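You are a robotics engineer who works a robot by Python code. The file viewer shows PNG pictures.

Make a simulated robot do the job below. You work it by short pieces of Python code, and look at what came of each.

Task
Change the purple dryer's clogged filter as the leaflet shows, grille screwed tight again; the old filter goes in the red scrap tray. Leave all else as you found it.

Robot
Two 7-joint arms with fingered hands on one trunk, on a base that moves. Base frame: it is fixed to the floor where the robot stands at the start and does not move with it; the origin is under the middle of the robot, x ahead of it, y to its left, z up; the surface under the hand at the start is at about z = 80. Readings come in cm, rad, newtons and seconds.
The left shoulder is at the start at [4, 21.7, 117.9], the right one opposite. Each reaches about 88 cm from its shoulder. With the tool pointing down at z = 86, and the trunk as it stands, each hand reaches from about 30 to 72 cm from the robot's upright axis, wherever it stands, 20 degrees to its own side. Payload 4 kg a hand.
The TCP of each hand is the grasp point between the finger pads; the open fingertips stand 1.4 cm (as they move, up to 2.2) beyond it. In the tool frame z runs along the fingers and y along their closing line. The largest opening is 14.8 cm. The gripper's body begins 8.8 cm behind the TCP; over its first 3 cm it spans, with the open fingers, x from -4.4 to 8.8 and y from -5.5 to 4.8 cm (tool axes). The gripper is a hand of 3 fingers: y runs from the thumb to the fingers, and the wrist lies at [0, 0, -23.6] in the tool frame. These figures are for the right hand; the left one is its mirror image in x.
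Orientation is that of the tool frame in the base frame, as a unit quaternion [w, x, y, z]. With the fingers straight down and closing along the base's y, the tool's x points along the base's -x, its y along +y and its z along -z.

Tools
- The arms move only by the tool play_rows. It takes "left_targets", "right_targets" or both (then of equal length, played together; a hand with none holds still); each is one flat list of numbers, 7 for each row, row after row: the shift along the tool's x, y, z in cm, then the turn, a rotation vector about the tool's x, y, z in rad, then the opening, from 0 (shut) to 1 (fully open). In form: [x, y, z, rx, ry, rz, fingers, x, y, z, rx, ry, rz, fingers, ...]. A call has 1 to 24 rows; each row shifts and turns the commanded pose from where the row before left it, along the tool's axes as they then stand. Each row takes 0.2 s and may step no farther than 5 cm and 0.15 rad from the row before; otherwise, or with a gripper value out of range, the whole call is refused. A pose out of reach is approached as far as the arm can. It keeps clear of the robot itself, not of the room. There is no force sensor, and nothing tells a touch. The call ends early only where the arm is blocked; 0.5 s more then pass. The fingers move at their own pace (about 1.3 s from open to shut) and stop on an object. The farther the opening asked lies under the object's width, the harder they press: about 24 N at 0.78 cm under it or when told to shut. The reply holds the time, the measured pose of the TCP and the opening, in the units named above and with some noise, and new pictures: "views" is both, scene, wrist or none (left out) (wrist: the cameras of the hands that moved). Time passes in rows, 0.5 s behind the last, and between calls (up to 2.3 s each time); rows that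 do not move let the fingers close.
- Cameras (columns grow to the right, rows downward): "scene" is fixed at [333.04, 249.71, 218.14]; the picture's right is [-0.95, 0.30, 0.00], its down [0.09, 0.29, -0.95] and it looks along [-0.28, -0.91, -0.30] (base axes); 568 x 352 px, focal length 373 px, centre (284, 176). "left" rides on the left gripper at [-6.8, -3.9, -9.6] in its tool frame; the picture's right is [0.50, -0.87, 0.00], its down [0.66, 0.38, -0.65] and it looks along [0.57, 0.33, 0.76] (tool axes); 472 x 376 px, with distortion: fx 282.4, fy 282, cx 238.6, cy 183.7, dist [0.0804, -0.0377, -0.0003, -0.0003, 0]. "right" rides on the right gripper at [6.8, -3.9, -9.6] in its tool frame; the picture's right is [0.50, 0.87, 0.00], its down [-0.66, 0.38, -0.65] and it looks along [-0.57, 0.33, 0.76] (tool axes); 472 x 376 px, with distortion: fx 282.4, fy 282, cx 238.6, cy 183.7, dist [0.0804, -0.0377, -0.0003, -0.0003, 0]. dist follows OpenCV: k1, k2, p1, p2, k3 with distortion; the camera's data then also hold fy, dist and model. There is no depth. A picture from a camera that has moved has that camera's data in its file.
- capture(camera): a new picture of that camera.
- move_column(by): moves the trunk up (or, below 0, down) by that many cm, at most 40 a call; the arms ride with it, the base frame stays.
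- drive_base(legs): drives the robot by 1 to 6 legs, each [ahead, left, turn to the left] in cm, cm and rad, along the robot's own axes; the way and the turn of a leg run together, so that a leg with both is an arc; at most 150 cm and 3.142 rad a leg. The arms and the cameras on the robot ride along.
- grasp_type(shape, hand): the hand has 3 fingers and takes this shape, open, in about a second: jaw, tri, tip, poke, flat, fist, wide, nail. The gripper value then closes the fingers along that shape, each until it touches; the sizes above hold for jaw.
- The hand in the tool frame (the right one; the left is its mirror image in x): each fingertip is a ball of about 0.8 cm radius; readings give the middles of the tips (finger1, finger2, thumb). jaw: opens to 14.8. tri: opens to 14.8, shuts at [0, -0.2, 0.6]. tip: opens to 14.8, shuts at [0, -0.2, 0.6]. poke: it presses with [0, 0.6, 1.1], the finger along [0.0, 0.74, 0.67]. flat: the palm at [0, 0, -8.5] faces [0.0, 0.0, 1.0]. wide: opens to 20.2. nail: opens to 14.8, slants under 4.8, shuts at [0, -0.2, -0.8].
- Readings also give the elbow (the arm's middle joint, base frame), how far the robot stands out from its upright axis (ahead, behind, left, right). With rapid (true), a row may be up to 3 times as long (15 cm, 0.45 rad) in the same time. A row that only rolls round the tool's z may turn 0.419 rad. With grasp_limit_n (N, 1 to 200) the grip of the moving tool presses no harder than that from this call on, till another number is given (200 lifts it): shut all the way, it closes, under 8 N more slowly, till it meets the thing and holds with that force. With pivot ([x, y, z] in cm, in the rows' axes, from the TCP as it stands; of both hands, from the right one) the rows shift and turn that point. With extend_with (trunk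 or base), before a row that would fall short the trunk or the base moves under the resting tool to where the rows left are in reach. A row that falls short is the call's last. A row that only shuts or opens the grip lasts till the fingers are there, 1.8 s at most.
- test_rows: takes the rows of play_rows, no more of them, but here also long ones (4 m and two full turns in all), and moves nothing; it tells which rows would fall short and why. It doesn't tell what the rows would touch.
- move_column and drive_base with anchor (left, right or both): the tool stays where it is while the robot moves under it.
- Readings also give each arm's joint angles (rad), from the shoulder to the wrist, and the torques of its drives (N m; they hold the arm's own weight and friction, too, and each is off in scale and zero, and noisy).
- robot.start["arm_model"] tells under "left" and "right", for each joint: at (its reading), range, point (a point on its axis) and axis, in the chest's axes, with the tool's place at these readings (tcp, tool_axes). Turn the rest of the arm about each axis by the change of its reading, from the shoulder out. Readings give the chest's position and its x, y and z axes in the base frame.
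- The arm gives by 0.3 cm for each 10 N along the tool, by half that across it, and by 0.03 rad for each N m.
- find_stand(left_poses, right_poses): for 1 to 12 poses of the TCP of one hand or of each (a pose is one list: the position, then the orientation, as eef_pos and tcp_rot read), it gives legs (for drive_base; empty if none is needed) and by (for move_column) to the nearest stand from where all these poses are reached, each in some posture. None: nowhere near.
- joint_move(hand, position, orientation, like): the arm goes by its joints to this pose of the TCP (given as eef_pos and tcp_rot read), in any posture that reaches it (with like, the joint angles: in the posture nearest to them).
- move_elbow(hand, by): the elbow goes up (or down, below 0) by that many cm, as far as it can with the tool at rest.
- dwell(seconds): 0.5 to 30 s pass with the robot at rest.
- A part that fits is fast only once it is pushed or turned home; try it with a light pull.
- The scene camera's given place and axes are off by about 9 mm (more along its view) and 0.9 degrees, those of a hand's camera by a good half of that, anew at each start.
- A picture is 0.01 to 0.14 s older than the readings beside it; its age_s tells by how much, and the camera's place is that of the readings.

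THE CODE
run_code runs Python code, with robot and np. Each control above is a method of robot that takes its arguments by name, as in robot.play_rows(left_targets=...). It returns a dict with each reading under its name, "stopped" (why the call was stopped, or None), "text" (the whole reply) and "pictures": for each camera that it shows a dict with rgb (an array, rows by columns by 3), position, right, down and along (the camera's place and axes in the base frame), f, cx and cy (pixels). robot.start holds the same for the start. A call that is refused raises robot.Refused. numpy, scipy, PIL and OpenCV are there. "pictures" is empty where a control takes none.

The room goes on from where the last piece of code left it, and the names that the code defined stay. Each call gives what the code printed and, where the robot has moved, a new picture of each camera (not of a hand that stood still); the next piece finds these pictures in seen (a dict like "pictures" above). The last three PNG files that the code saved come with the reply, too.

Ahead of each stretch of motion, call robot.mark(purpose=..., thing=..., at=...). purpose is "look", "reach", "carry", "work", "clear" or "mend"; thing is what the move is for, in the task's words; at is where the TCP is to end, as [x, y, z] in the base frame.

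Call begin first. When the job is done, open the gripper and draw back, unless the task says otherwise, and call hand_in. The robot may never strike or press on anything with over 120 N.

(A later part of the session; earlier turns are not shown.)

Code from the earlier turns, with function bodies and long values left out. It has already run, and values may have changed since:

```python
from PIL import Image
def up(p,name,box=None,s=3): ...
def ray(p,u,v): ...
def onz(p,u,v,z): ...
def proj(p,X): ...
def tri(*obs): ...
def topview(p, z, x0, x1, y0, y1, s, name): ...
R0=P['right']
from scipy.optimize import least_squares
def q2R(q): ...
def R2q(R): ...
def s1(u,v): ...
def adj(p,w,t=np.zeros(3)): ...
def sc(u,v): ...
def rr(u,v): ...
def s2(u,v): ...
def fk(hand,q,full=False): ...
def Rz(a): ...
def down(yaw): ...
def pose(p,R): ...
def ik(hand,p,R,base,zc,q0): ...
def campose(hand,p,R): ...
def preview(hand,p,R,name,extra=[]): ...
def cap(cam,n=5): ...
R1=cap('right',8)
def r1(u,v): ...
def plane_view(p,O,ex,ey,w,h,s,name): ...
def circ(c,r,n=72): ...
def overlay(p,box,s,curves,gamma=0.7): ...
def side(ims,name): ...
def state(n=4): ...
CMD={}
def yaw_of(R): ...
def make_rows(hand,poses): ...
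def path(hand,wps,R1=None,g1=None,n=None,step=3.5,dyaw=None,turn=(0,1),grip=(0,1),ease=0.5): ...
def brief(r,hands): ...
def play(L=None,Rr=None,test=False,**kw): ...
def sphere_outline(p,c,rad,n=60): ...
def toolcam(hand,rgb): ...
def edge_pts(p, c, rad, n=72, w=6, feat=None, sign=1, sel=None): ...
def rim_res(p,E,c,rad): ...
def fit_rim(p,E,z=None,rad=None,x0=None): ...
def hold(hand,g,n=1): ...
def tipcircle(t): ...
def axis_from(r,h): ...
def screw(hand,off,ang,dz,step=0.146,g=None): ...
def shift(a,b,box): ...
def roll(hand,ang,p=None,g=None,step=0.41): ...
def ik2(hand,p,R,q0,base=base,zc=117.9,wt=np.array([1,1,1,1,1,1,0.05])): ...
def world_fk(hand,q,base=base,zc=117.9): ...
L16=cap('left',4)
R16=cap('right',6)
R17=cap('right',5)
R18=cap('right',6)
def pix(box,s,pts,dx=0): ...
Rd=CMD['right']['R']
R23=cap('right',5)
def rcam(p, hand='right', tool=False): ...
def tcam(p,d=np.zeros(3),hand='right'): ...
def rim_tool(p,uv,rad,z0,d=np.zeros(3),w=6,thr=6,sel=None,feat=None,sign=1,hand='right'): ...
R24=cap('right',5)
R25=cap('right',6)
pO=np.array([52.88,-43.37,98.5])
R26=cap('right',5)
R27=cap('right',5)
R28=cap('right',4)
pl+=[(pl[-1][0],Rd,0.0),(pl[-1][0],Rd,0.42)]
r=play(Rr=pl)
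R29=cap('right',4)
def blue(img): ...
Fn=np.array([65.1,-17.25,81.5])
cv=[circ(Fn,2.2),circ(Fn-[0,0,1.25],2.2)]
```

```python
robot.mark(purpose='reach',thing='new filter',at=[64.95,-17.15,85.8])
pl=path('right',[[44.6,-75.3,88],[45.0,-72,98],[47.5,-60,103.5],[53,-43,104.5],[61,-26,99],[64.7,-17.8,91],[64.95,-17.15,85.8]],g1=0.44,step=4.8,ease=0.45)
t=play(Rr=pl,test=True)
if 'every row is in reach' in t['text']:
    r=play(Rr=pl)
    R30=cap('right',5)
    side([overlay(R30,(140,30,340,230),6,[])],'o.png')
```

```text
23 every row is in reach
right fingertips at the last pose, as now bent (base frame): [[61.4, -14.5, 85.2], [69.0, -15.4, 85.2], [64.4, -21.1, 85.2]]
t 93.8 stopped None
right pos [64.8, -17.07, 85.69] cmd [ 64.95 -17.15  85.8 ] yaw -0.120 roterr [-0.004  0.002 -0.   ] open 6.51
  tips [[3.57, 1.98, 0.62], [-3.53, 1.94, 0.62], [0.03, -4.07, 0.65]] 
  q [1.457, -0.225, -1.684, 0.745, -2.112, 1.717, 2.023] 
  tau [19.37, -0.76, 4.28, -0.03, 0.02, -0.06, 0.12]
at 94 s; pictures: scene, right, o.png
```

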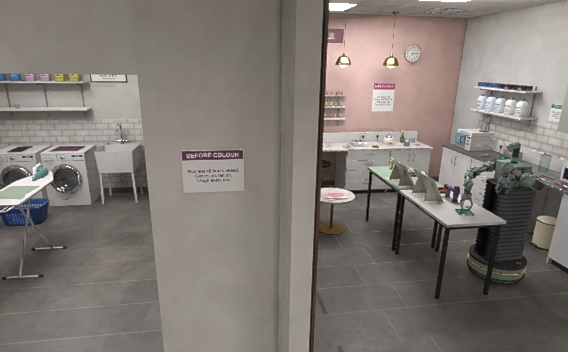

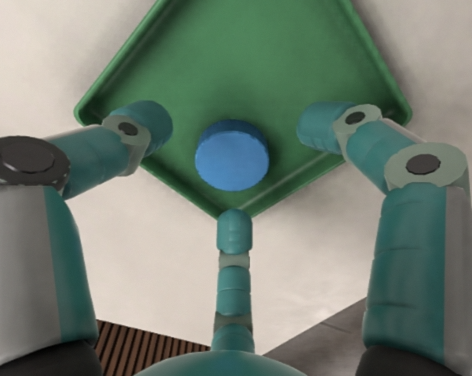

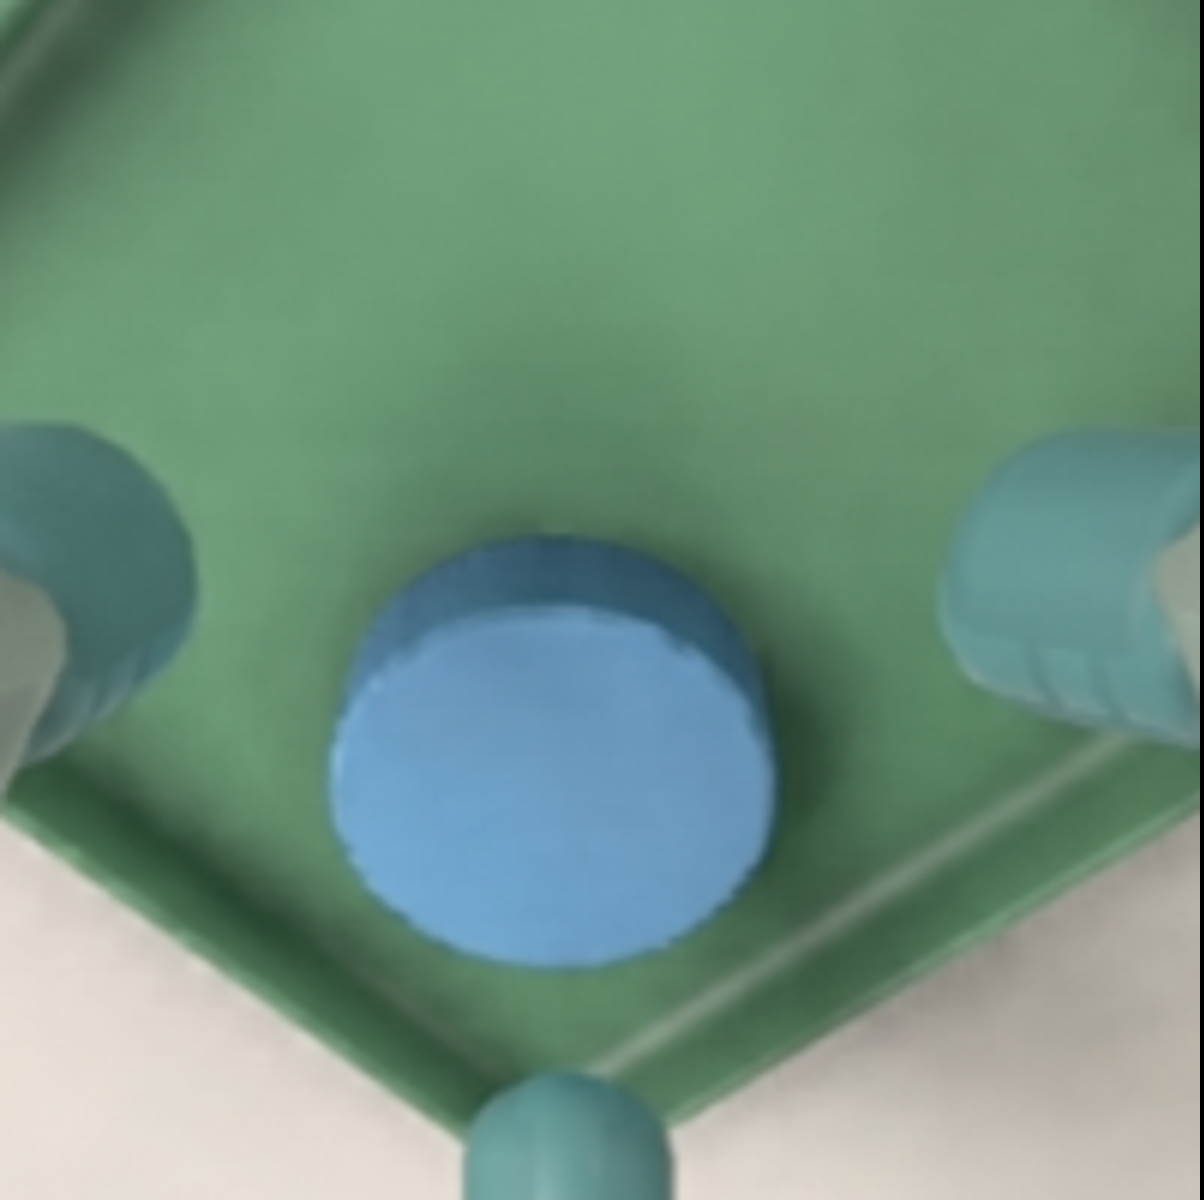

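```python
T=tcam(R30)
En=pix((140,30),6,[(553,604),(553,968),(330,785),(776,785),(395,910),(710,912),(400,652),(705,655)])
for rad in(2.15,2.2,2.25,2.3):
    x,e,n=fit_rim(T,En,rad=rad,x0=[0,0,4]); print(rad,x,e,'base',(CMD['right']['p']+Rd@x).round(2))
print(r['right_eef_pos'],R30['position'],R30['along'],r['chest position'],r['chest axes'],r['robot x, y, heading'])
cv=[circ(Fn,2.2),circ(Fn-[0,0,1.25],2.2)]
side([overlay(R30,(140,60,340,230),6,cv)],'o.png')
print(tri((R30,232,161),(R17,352,166),(R18,371.5,199.5)))
print(tri((R30,232,161),(R23,282.3,337.5)))
```

```text
2.15 [-1.926  0.644  3.58 ] 0.007 base [ 66.94 -16.74  82.22]
2.2 [-2.129  0.75   3.886] 0.007 base [ 67.15 -16.66  81.91]
2.25 [-2.332  0.855  4.193] 0.007 base [ 67.37 -16.58  81.61]
2.3 [-2.535  0.961  4.5  ] 0.007 base [ 67.58 -16.5   81.3 ]
[64.8, -17.07, 85.69] [ 57.75 -20.24  95.39] [ 0.5999  0.2533 -0.7589] [7.56, -20.61, 117.75] [[0.9927, -0.1206, -0.0045], [0.1206, 0.9927, -0.0021], [0.0047, 0.0015, 1.0]] [6.92, -20.65, -0.121]
(array([ 65.44696957, -17.19500123,  82.26466795]), [1.0455931206501086, 0.48574156990413503, 0.5726496868672967])
(array([ 67.67867687, -16.03725227,  80.34965719]), [0.4657811040579636, 0.46578110405794865])
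at 94 s; pictures: o.png
```

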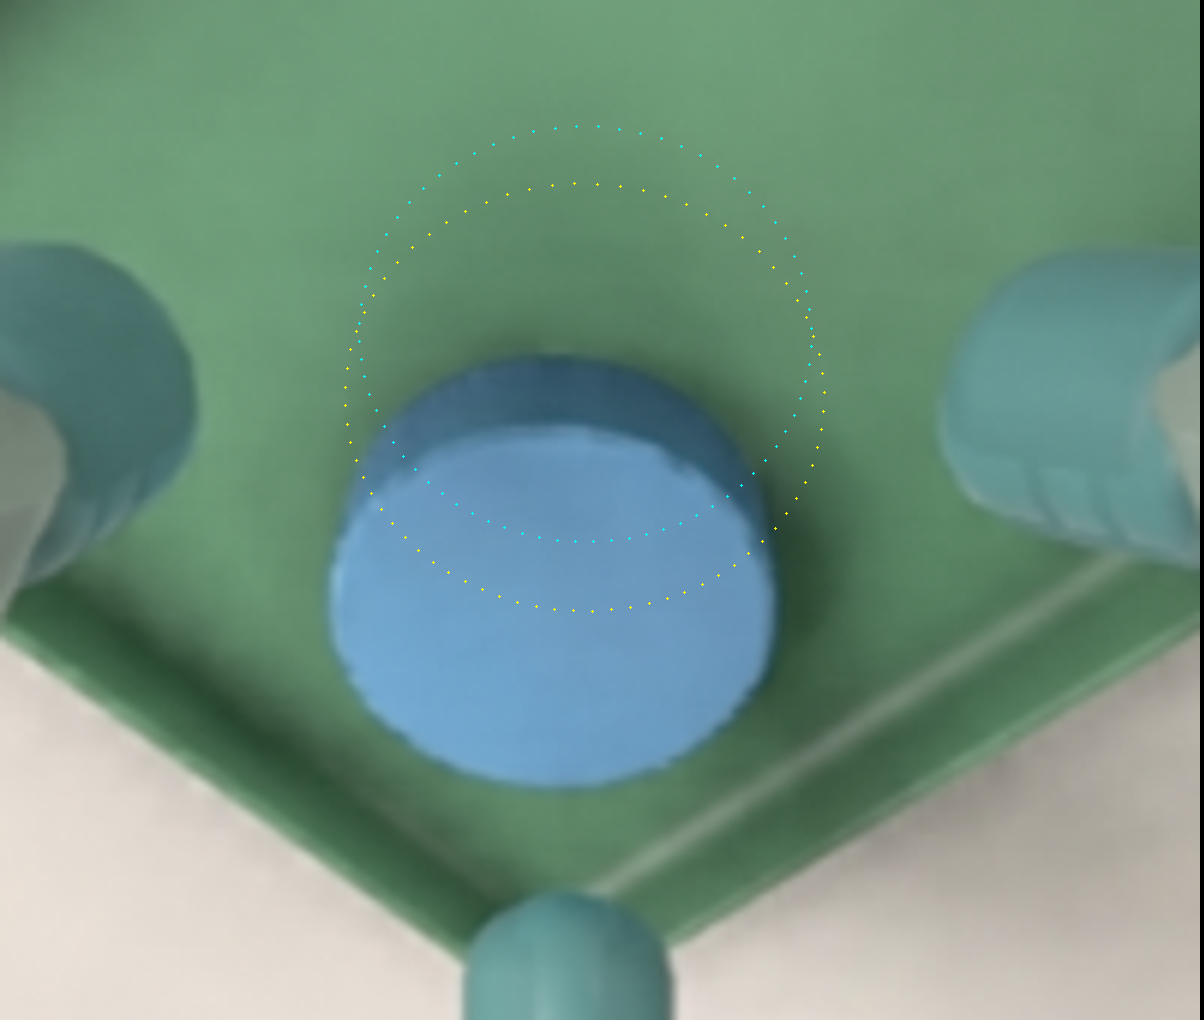

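```python
for z in (81.0,81.5,82):
    print(z,'R30 corners',onz(R30,75,118,z).round(1),onz(R30,413,118,z).round(1),'filter',onz(R30,232,161,z).round(1))
    print('   R0 corners',[onz(*rr(*q),z).round(1) for q in[(732,575),(820,668),(971,600),(890,485)]],'filter',onz(R0,283.5,197.2,z).round(1))
topview(R0,81.5,52,80,-30,-2,25,'a.png'); topview(R30,81.5,52,80,-30,-2,25,'b.png')
L31=cap('left',4)
side([np.array(Image.open('a.png')),np.array(Image.open('b.png'))],'o.png')
side([overlay(L16,(60,110,200,230),5,[]),overlay(L31,(60,110,200,230),5,[])],'o2.png')
```

```text
81.0 R30 corners [ 68.3 -25.6  81. ] [61.  -8.5 81. ] filter [ 67.6 -16.6  81. ]
   R0 corners [array([ 68.7, -25.6,  81. ]), array([ 74.1, -13.9,  81. ]), array([61.8, -8.4, 81. ]), array([ 56.1, -20.5,  81. ])] filter [ 65.8 -16.7  81. ]
81.5 R30 corners [ 67.9 -25.4  81.5] [60.9 -8.9 81.5] filter [ 67.2 -16.7  81.5]
   R0 corners [array([ 68.4, -25.9,  81.5]), array([ 73.7, -14.3,  81.5]), array([61.5, -8.8, 81.5]), array([ 55.9, -20.8,  81.5])] filter [ 65.4 -17.   81.5]
82 R30 corners [ 67.6 -25.2  82. ] [60.8 -9.3 82. ] filter [ 66.9 -16.8  82. ]
   R0 corners [array([ 68. , -26.1,  82. ]), array([ 73.2, -14.7,  82. ]), array([61.2, -9.2, 82. ]), array([ 55.6, -21.1,  82. ])] filter [ 65.1 -17.4  82. ]
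at 94 s; pictures: b.png, o.png, o2.png
```

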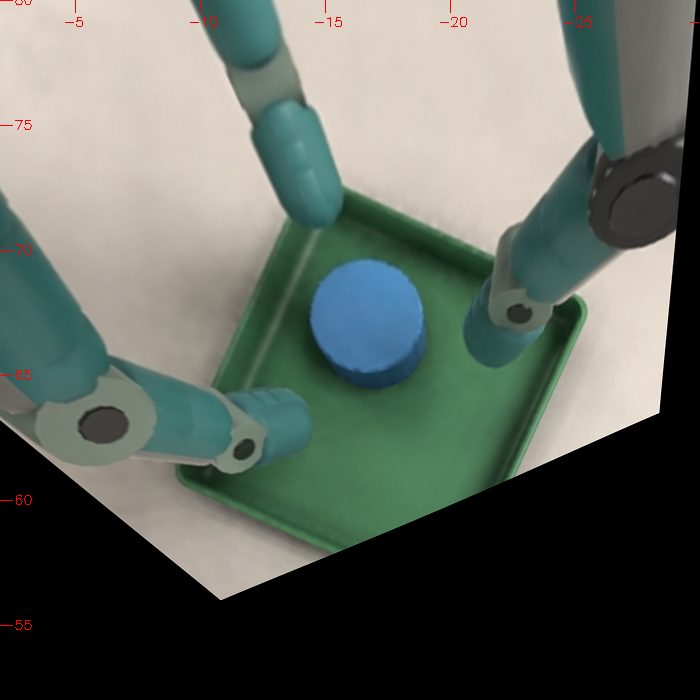

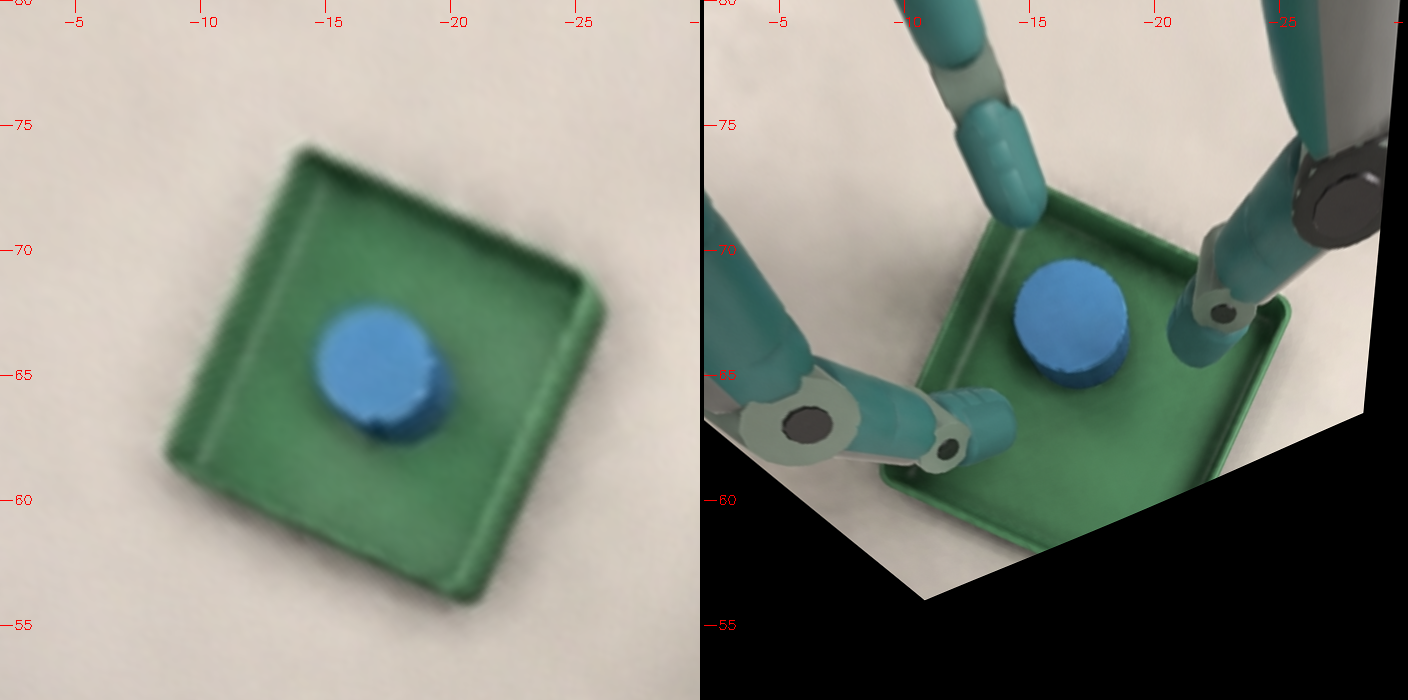

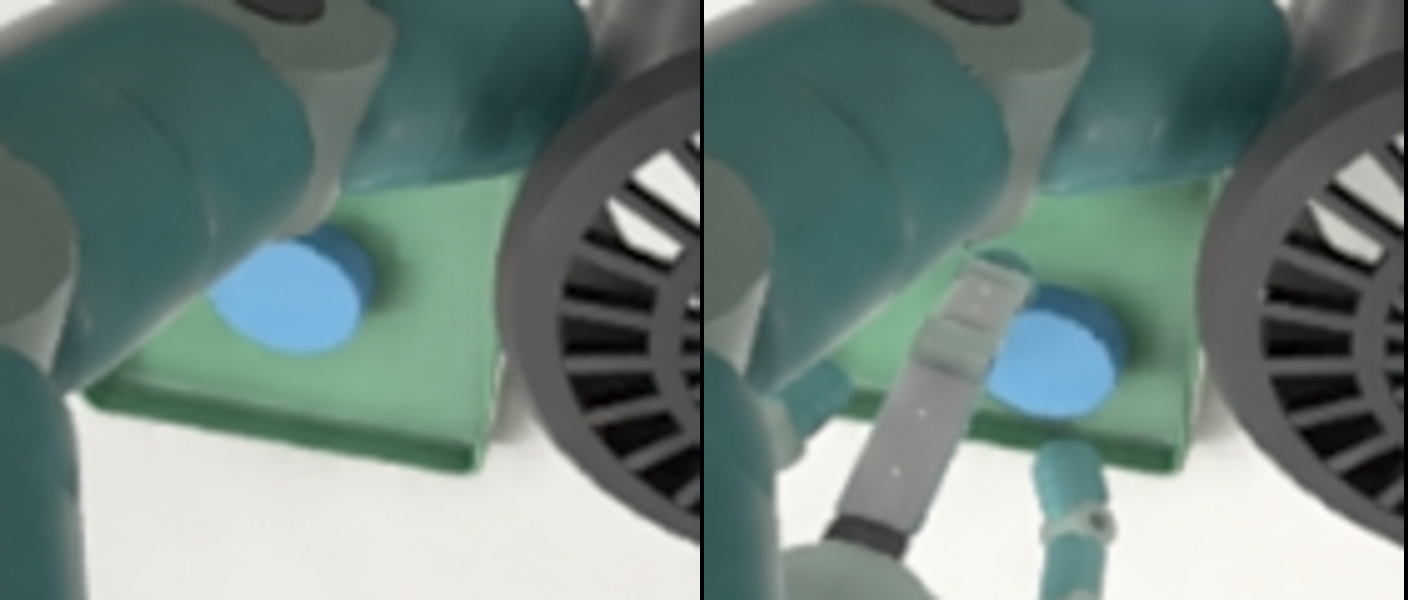

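```python
R31=cap('right',3); print('still?',shift(R30,R31,(185,110,280,200)))
dt=np.array([-1.95,0.68,0]); pN=CMD['right']['p']+Rd@dt; pN[2]=83.4; print(pN)
pl=path('right',[pN+[-0.35,-0.08,1.2],pN],g1=0.385,step=1.3)
t=play(Rr=pl+[(pN-[0,0,1.6],Rd,0.385)],test=True)
if 'every row is in reach' in t['text']:
    robot.mark(purpose='reach',thing='new filter',at=pN.round(2).tolist())
    r=play(Rr=pl)
    R32=cap('right',5)
    side([overlay(R32,(140,60,340,250),6,[])],'o.png')
```

```text
still? (array([ 0.  , -0.01], dtype=float32), 1.0)
[ 66.96738114 -16.70832893  83.4       ]
4 right hand would fall short: row 4 (row 4: joint 2 at its end (1 is at the shoulder); short by 1.6 cm and 0.0 rad; the last pose is in reach with the trunk moved by -5.0 cm; with extend_with the robot looks for a place from which the rows are in reach)
right fingertips at the last pose, as now bent (base frame): [[63.7, -14.3, 81.2], [70.7, -15.1, 81.2], [66.4, -20.8, 81.2]]
at 94 s; pictures: scene
```

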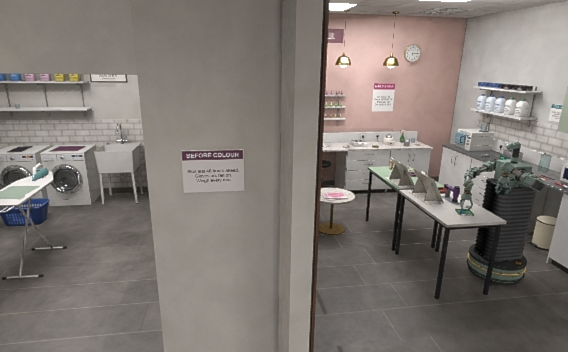

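```python
robot.mark(purpose='reach',thing='new filter',at=[66.97,-16.71,83.2])
r=play(Rr=path('right',[[66.97,-16.71,85.8]],g1=0.385,step=1.3))
r=robot.move_column(by=-2.6)
for h in CMD: CMD[h]['p']=CMD[h]['p']-[0,0,2.6]
brief(r,['right','left']); print(r['chest position'])
R32=cap('right',5)
side([overlay(R32,(140,60,340,250),6,[])],'o.png')
```

```text
t 94.8 stopped None
right pos [67.01, -16.66, 85.85] cmd [ 66.97 -16.71  85.8 ] yaw -0.120 roterr [-0.004  0.004 -0.   ] open 5.69
  tips [[3.06, 1.71, 0.57], [-3.12, 1.8, 0.61], [-0.01, -3.7, 0.5]] 
  q [1.445, -0.379, -1.691, 0.368, -2.073, 1.724, 1.792] 
  tau [19.14, -1.55, 2.32, -0.39, -0.13, -0.11, 0.19]
t 95.9 stopped None
right pos [67.1, -16.74, 83.36] cmd [ 66.97 -16.71  83.2 ] yaw -0.120 roterr [-0.002  0.002 -0.   ] open 5.74
  tips [[3.23, 1.78, 0.59], [-3.12, 1.8, 0.61], [-0.04, -3.74, 0.61]] 
  q [1.442, -0.389, -1.698, 0.342, -2.065, 1.719, 1.78] 
  tau [18.91, -0.72, 1.87, -0.25, -0.1, -0.14, 0.09]
left pos [46.7, 4.36, 104.8] cmd [ 47.    4.  104.4] yaw -2.755 roterr [ 0.006  0.001 -0.002] open 5.47
  tips [[-2.97, 1.91, 0.63], [3.01, 1.85, 0.66], [-0.02, -3.28, 0.51]] 
  q [1.691, 1.075, -1.223, 2.203, -2.192, 2.445, 2.325] 
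  tau [10.66, -0.2, 4.98, -0.63, 0.02, -0.08, -0.13]
[7.52, -20.54, 115.36]
at 96 s; pictures: scene, right, left, o.png
```

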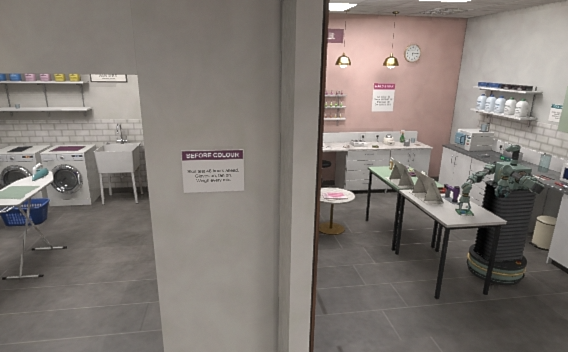

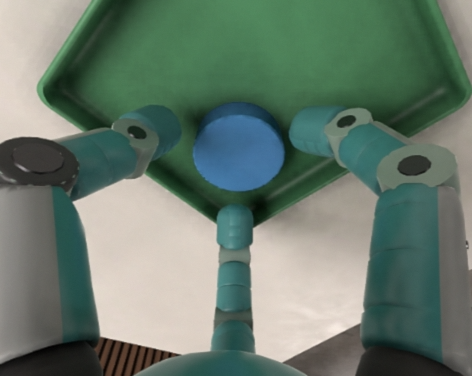

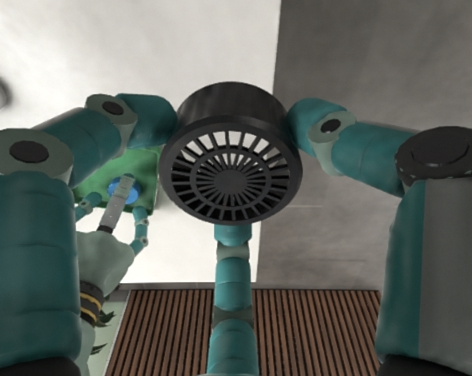

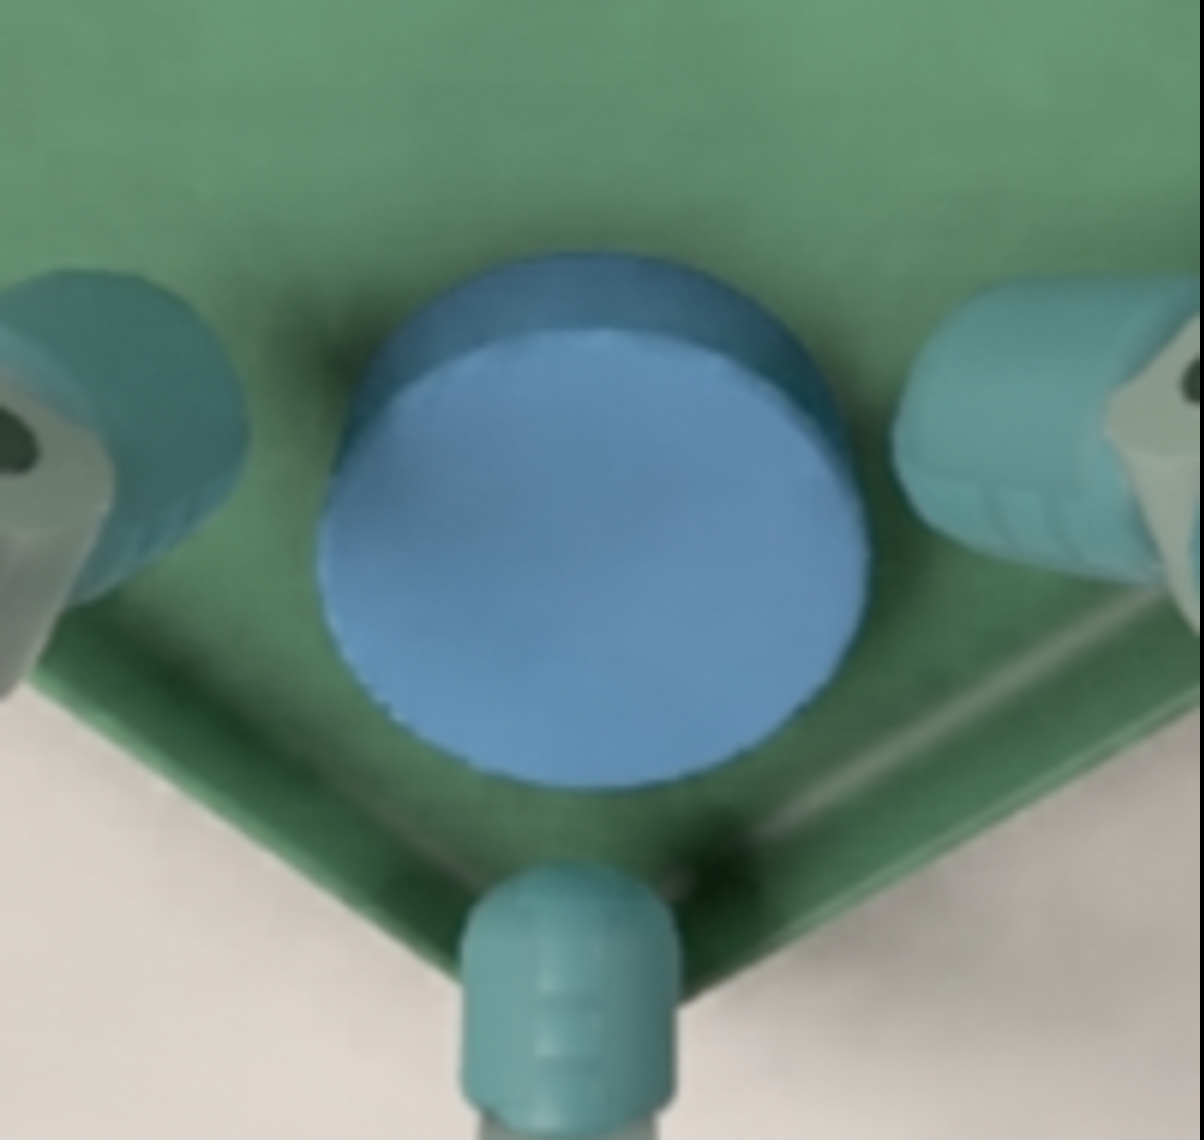

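```python
T=tcam(R32)
En2=pix((140,60),6,[(593,329),(593,790),(317,558),(870,556),(400,720),(787,720),(400,398),(785,396)])
for rad in(2.15,2.2,2.25,2.3):
    x,e,n=fit_rim(T,En2,rad=rad,x0=[0,0,2]); x1=fit_rim(T,En,rad=rad,x0=[0,0,4])[0]; print(rad,x,e,'dz between views',round(x1[2]-x[2],2),'dxy',(x-x1)[:2].round(2))
T29=tcam(R29); E29=pix((140,60),4,[(1196,276),(1196,591),(1000,432),(1393,432),(1058,542),(1335,542)],804)
print('old in red tray',[fit_rim(T29,E29,rad=rad,x0=[0,0,0])[0] for rad in(2.2,2.25)])
def near_h(T,top,rad,uv):
    f=lambda h:(proj(T,[top+np.array([0.867*rad,-0.5*rad,h])])[0,1]-uv)
    return least_squares(lambda x:[f(x[0])],[1.]).x
x=fit_rim(T,En2,rad=2.2,x0=[0,0,2])[0]; print('height new',near_h(T,x,2.2,60+251.5/6-.5))
x=fit_rim(T29,E29,rad=2.2,x0=[0,0,0])[0]; print('height old',near_h(T,x,2.2,60+213/4-.5))
```

```text
2.15 [ 0.079 -0.054  1.265] 0.011 dz between views 2.32 dxy [ 2.  -0.7]
2.2 [-0.077  0.036  1.518] 0.011 dz between views 2.37 dxy [ 2.05 -0.71]
2.25 [-0.234  0.126  1.771] 0.011 dz between views 2.42 dxy [ 2.1  -0.73]
2.3 [-0.39   0.215  2.024] 0.011 dz between views 2.48 dxy [ 2.14 -0.75]
old in red tray [array([-0.097,  0.009,  0.342]), array([-0.254,  0.098,  0.568])]
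height new [1.30177861]
height old [1.3706367]
at 96 s; pictures: none, as the robot has not moved
```

```python
robot.mark(purpose='reach',thing='new filter',at=[66.97,-16.71,82.15])
r=robot.move_column(by=-1.05)
for h in CMD: CMD[h]['p']=CMD[h]['p']-[0,0,1.05]
brief(r,['right'])
R33=cap('right',3)
r=play(Rr=hold('right',0.0),grasp_limit_n=6)
axis_from(r,'right')
R34=cap('right',4)
side([overlay(R26,(140,70,340,240),3,[]),overlay(R33,(140,70,340,240),3,[]),overlay(R34,(140,70,340,240),3,[])],'o.png')
```

```text
t 96.9 stopped None
right pos [67.2, -16.6, 82.25] cmd [ 66.97 -16.71  82.15] yaw -0.120 roterr [-0.002  0.002 -0.   ] open 5.74
  tips [[3.23, 1.78, 0.59], [-3.12, 1.8, 0.61], [-0.04, -3.74, 0.61]] 
  q [1.447, -0.391, -1.737, 0.342, -2.023, 1.709, 1.784] 
  tau [18.37, -1.96, 2.09, -0.81, -0.01, -0.16, 0.05]
t 98.3 stopped None
right pos [67.22, -16.61, 82.22] cmd [ 66.97 -16.71  82.15] yaw -0.120 roterr [-0.002  0.002 -0.   ] open 4.04
  tips [[2.39, 1.4, 0.61], [-2.45, 1.38, 0.63], [0.05, -2.81, 0.56]] 
  q [1.447, -0.391, -1.737, 0.34, -2.023, 1.709, 1.784] 
  tau [18.87, -1.21, 2.2, -0.34, 0.03, -0.07, 0.08]
tip circle (tool) [-0.024 -0.013] radius 2.798 base [ 67.24 -16.63  81.62]
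at 98 s; pictures: scene, right, left, o.png
```

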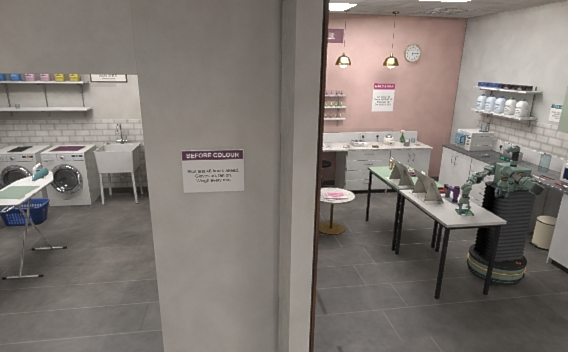

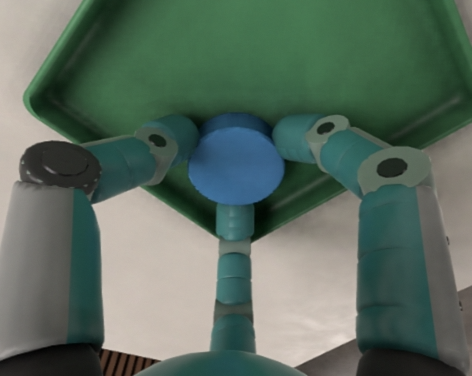

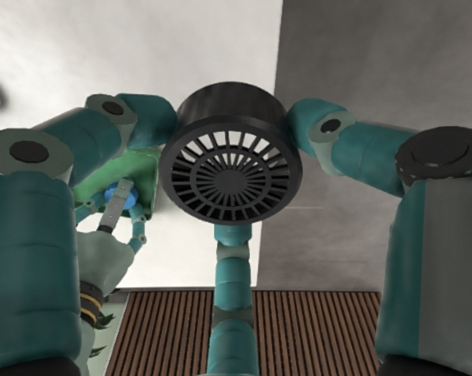

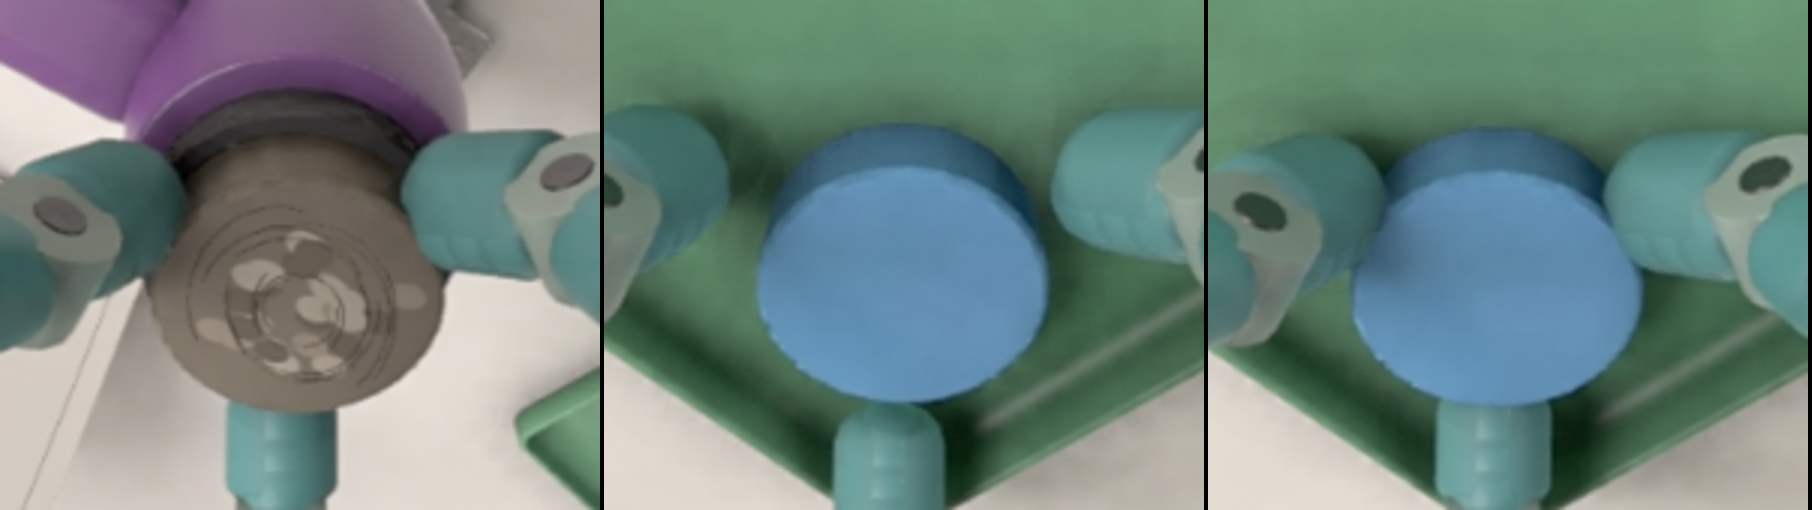

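```python
robot.mark(purpose='carry',thing='new filter',at=[52.88,-43.37,102.0])
pl=path('right',[[66.6,-17.0,86],[62,-25,98],[55.5,-38.5,102.6],[52.88,-43.37,102.0]],step=3.8,ease=0.7)
t=play(Rr=pl,test=True)
if 'every row is in reach' in t['text']:
    r=play(Rr=pl); axis_from(r,'right')
    R35=cap('right',5)
    side([overlay(R27,(140,10,340,240),4,[]),overlay(R35,(140,10,340,240),4,[])],'o.png')
    print('seat shift',shift(R27,R35,(188,55,292,110)),'plate',shift(R27,R35,(265,5,312,60)),'cap on table',shift(R27,R35,(350,48,420,112)))
```

```text
15 every row is in reach
right fingertips at the last pose, as now bent (base frame): [[50.6, -41.7, 101.4], [55.4, -42.3, 101.4], [52.5, -46.1, 101.4]]
t 102.5 stopped None
right pos [52.75, -43.3, 102.0] cmd [ 52.88 -43.37 102.  ] yaw -0.120 roterr [-0.004  0.002 -0.   ] open 4.02
  tips [[2.39, 1.4, 0.61], [-2.45, 1.38, 0.63], [0.05, -2.81, 0.56]] 
  q [1.836, 0.639, -1.59, 1.794, -2.019, 2.04, 2.049] 
  tau [16.13, -1.69, 6.3, -1.64, 0.07, -0.1, 0.07]
tip circle (tool) [-0.024 -0.013] radius 2.798 base [ 52.77 -43.32 101.4 ]
seat shift (array([-2.51,  2.25], dtype=float32), 0.975) plate (array([-2.09,  1.69], dtype=float32), 0.995) cap on table (array([-1.83,  1.09], dtype=float32), 0.988)
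at 102 s; pictures: scene, right, o.png
```

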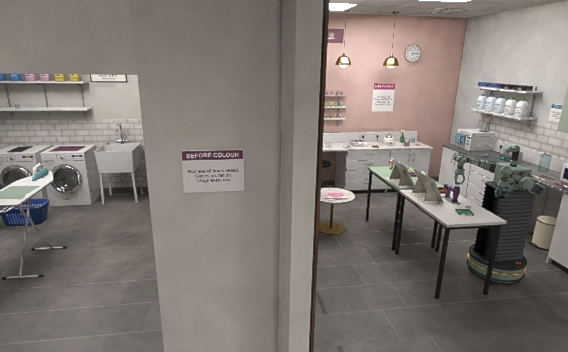

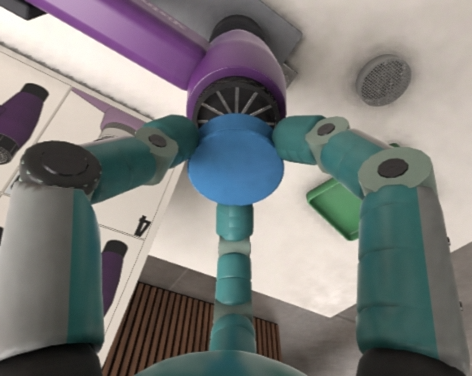

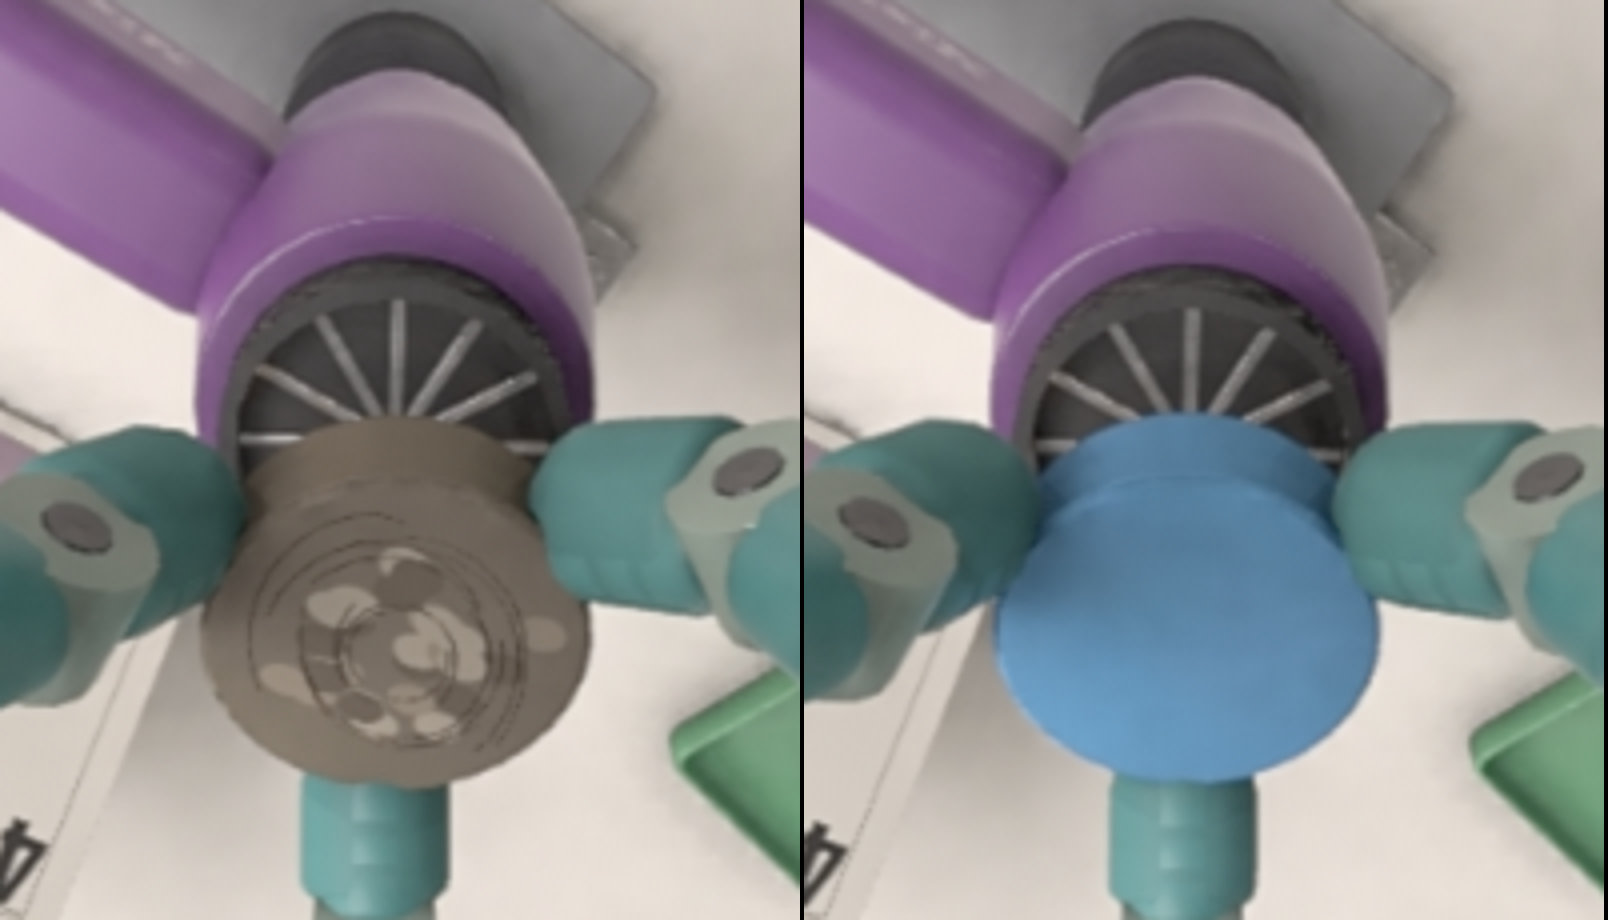

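```python
robot.mark(purpose='carry',thing='new filter',at=[52.99,-43.32,98.6])
r=play(Rr=path('right',[[52.99,-43.32,99.0]],step=1.0))
R36=cap('right',6)
side([overlay(R26,(170,70,310,220),6,[],gamma=0.55),overlay(R36,(170,70,310,220),6,[],gamma=0.55)],'o.png')
print('barrel shift',shift(R26,R36,(190,45,290,108)),'plate',shift(R26,R36,(275,15,312,60)))
```

```text
t 103.8 stopped None
right pos [52.93, -43.25, 99.18] cmd [ 52.99 -43.32  99.  ] yaw -0.118 roterr [-0.004  0.004  0.002] open 4.02
  tips [[2.39, 1.4, 0.61], [-2.45, 1.38, 0.63], [0.05, -2.81, 0.56]] 
  q [1.777, 0.642, -1.595, 1.813, -2.049, 1.993, 2.086] 
  tau [15.2, -0.36, 6.05, -0.54, 0.04, -0.11, 0.04]
barrel shift (array([-3.97, -4.19], dtype=float32), 0.975) plate (array([-2.99, -1.78], dtype=float32), 0.994)
at 104 s; pictures: scene, right, o.png
```

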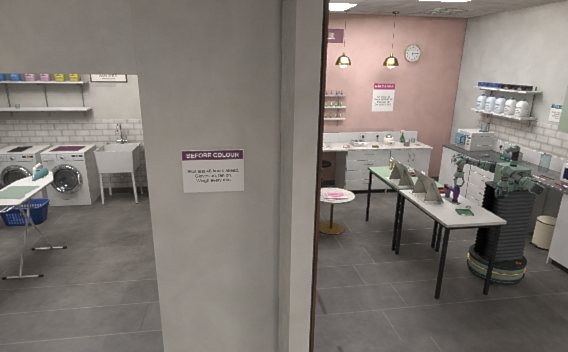

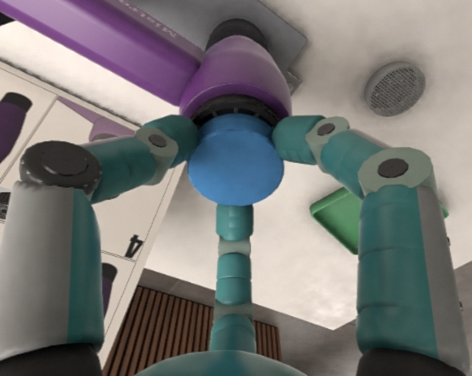

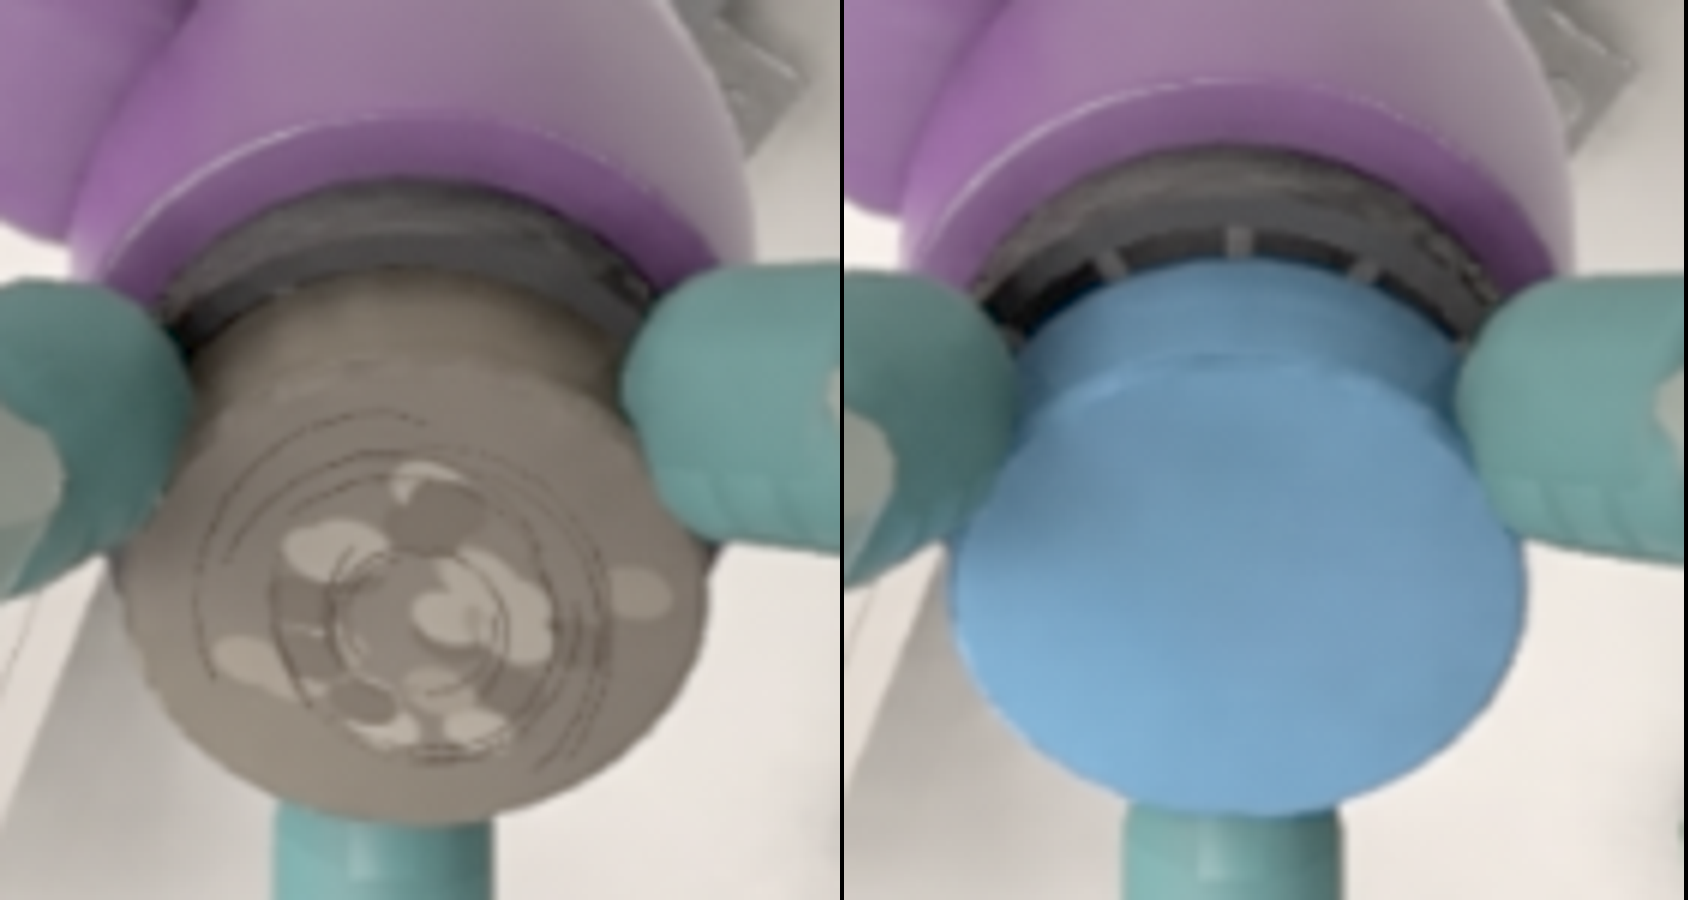

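```python
pS=np.array([52.99,-43.32,98.62])
robot.mark(purpose='carry',thing='new filter',at=pS.tolist())
r=play(Rr=[(pS+[0,0,.15],Rd,0),(pS,Rd,0),(pS,Rd,0)])
R37=cap('right',4)
r=play(Rr=[(pS,Rd,0.42)])
R38=cap('right',6)
side([overlay(R25,(170,70,310,220),4,[],gamma=0.55),overlay(R37,(170,70,310,220),4,[],gamma=0.55),overlay(R38,(170,70,310,220),4,[],gamma=0.55)],'o.png')
side([overlay(R25,(170,70,310,220),6,[],gamma=0.55),overlay(R38,(170,70,310,220),6,[],gamma=0.55)],'o2.png')
print('barrel shift',shift(R25,R38,(190,45,290,105)))
```

```text
t 104.5 stopped None
right pos [52.95, -43.23, 98.76] cmd [ 52.99 -43.32  98.62] yaw -0.120 roterr [-0.002  0.    -0.   ] open 4.07
  tips [[2.39, 1.31, 0.63], [-2.45, 1.38, 0.63], [0.05, -2.81, 0.56]] 
  q [1.77, 0.644, -1.597, 1.817, -2.053, 1.988, 2.089] 
  tau [16.23, -1.31, 6.31, -1.15, -0.07, -0.11, 0.13]
t 105.6 stopped None
right pos [52.95, -43.2, 98.78] cmd [ 52.99 -43.32  98.62] yaw -0.118 roterr [-0.002  0.002  0.002] open 6.12
  tips [[3.21, 1.9, 0.59], [-3.42, 1.94, 0.62], [0.03, -3.94, 0.53]] 
  q [1.77, 0.644, -1.597, 1.817, -2.053, 1.988, 2.089] 
  tau [16.46, -0.66, 6.59, -0.93, 0.09, -0.05, 0.1]
barrel shift (array([-3.28, -3.19], dtype=float32), 0.974)
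at 106 s; pictures: scene, right, o.png, o2.png
```

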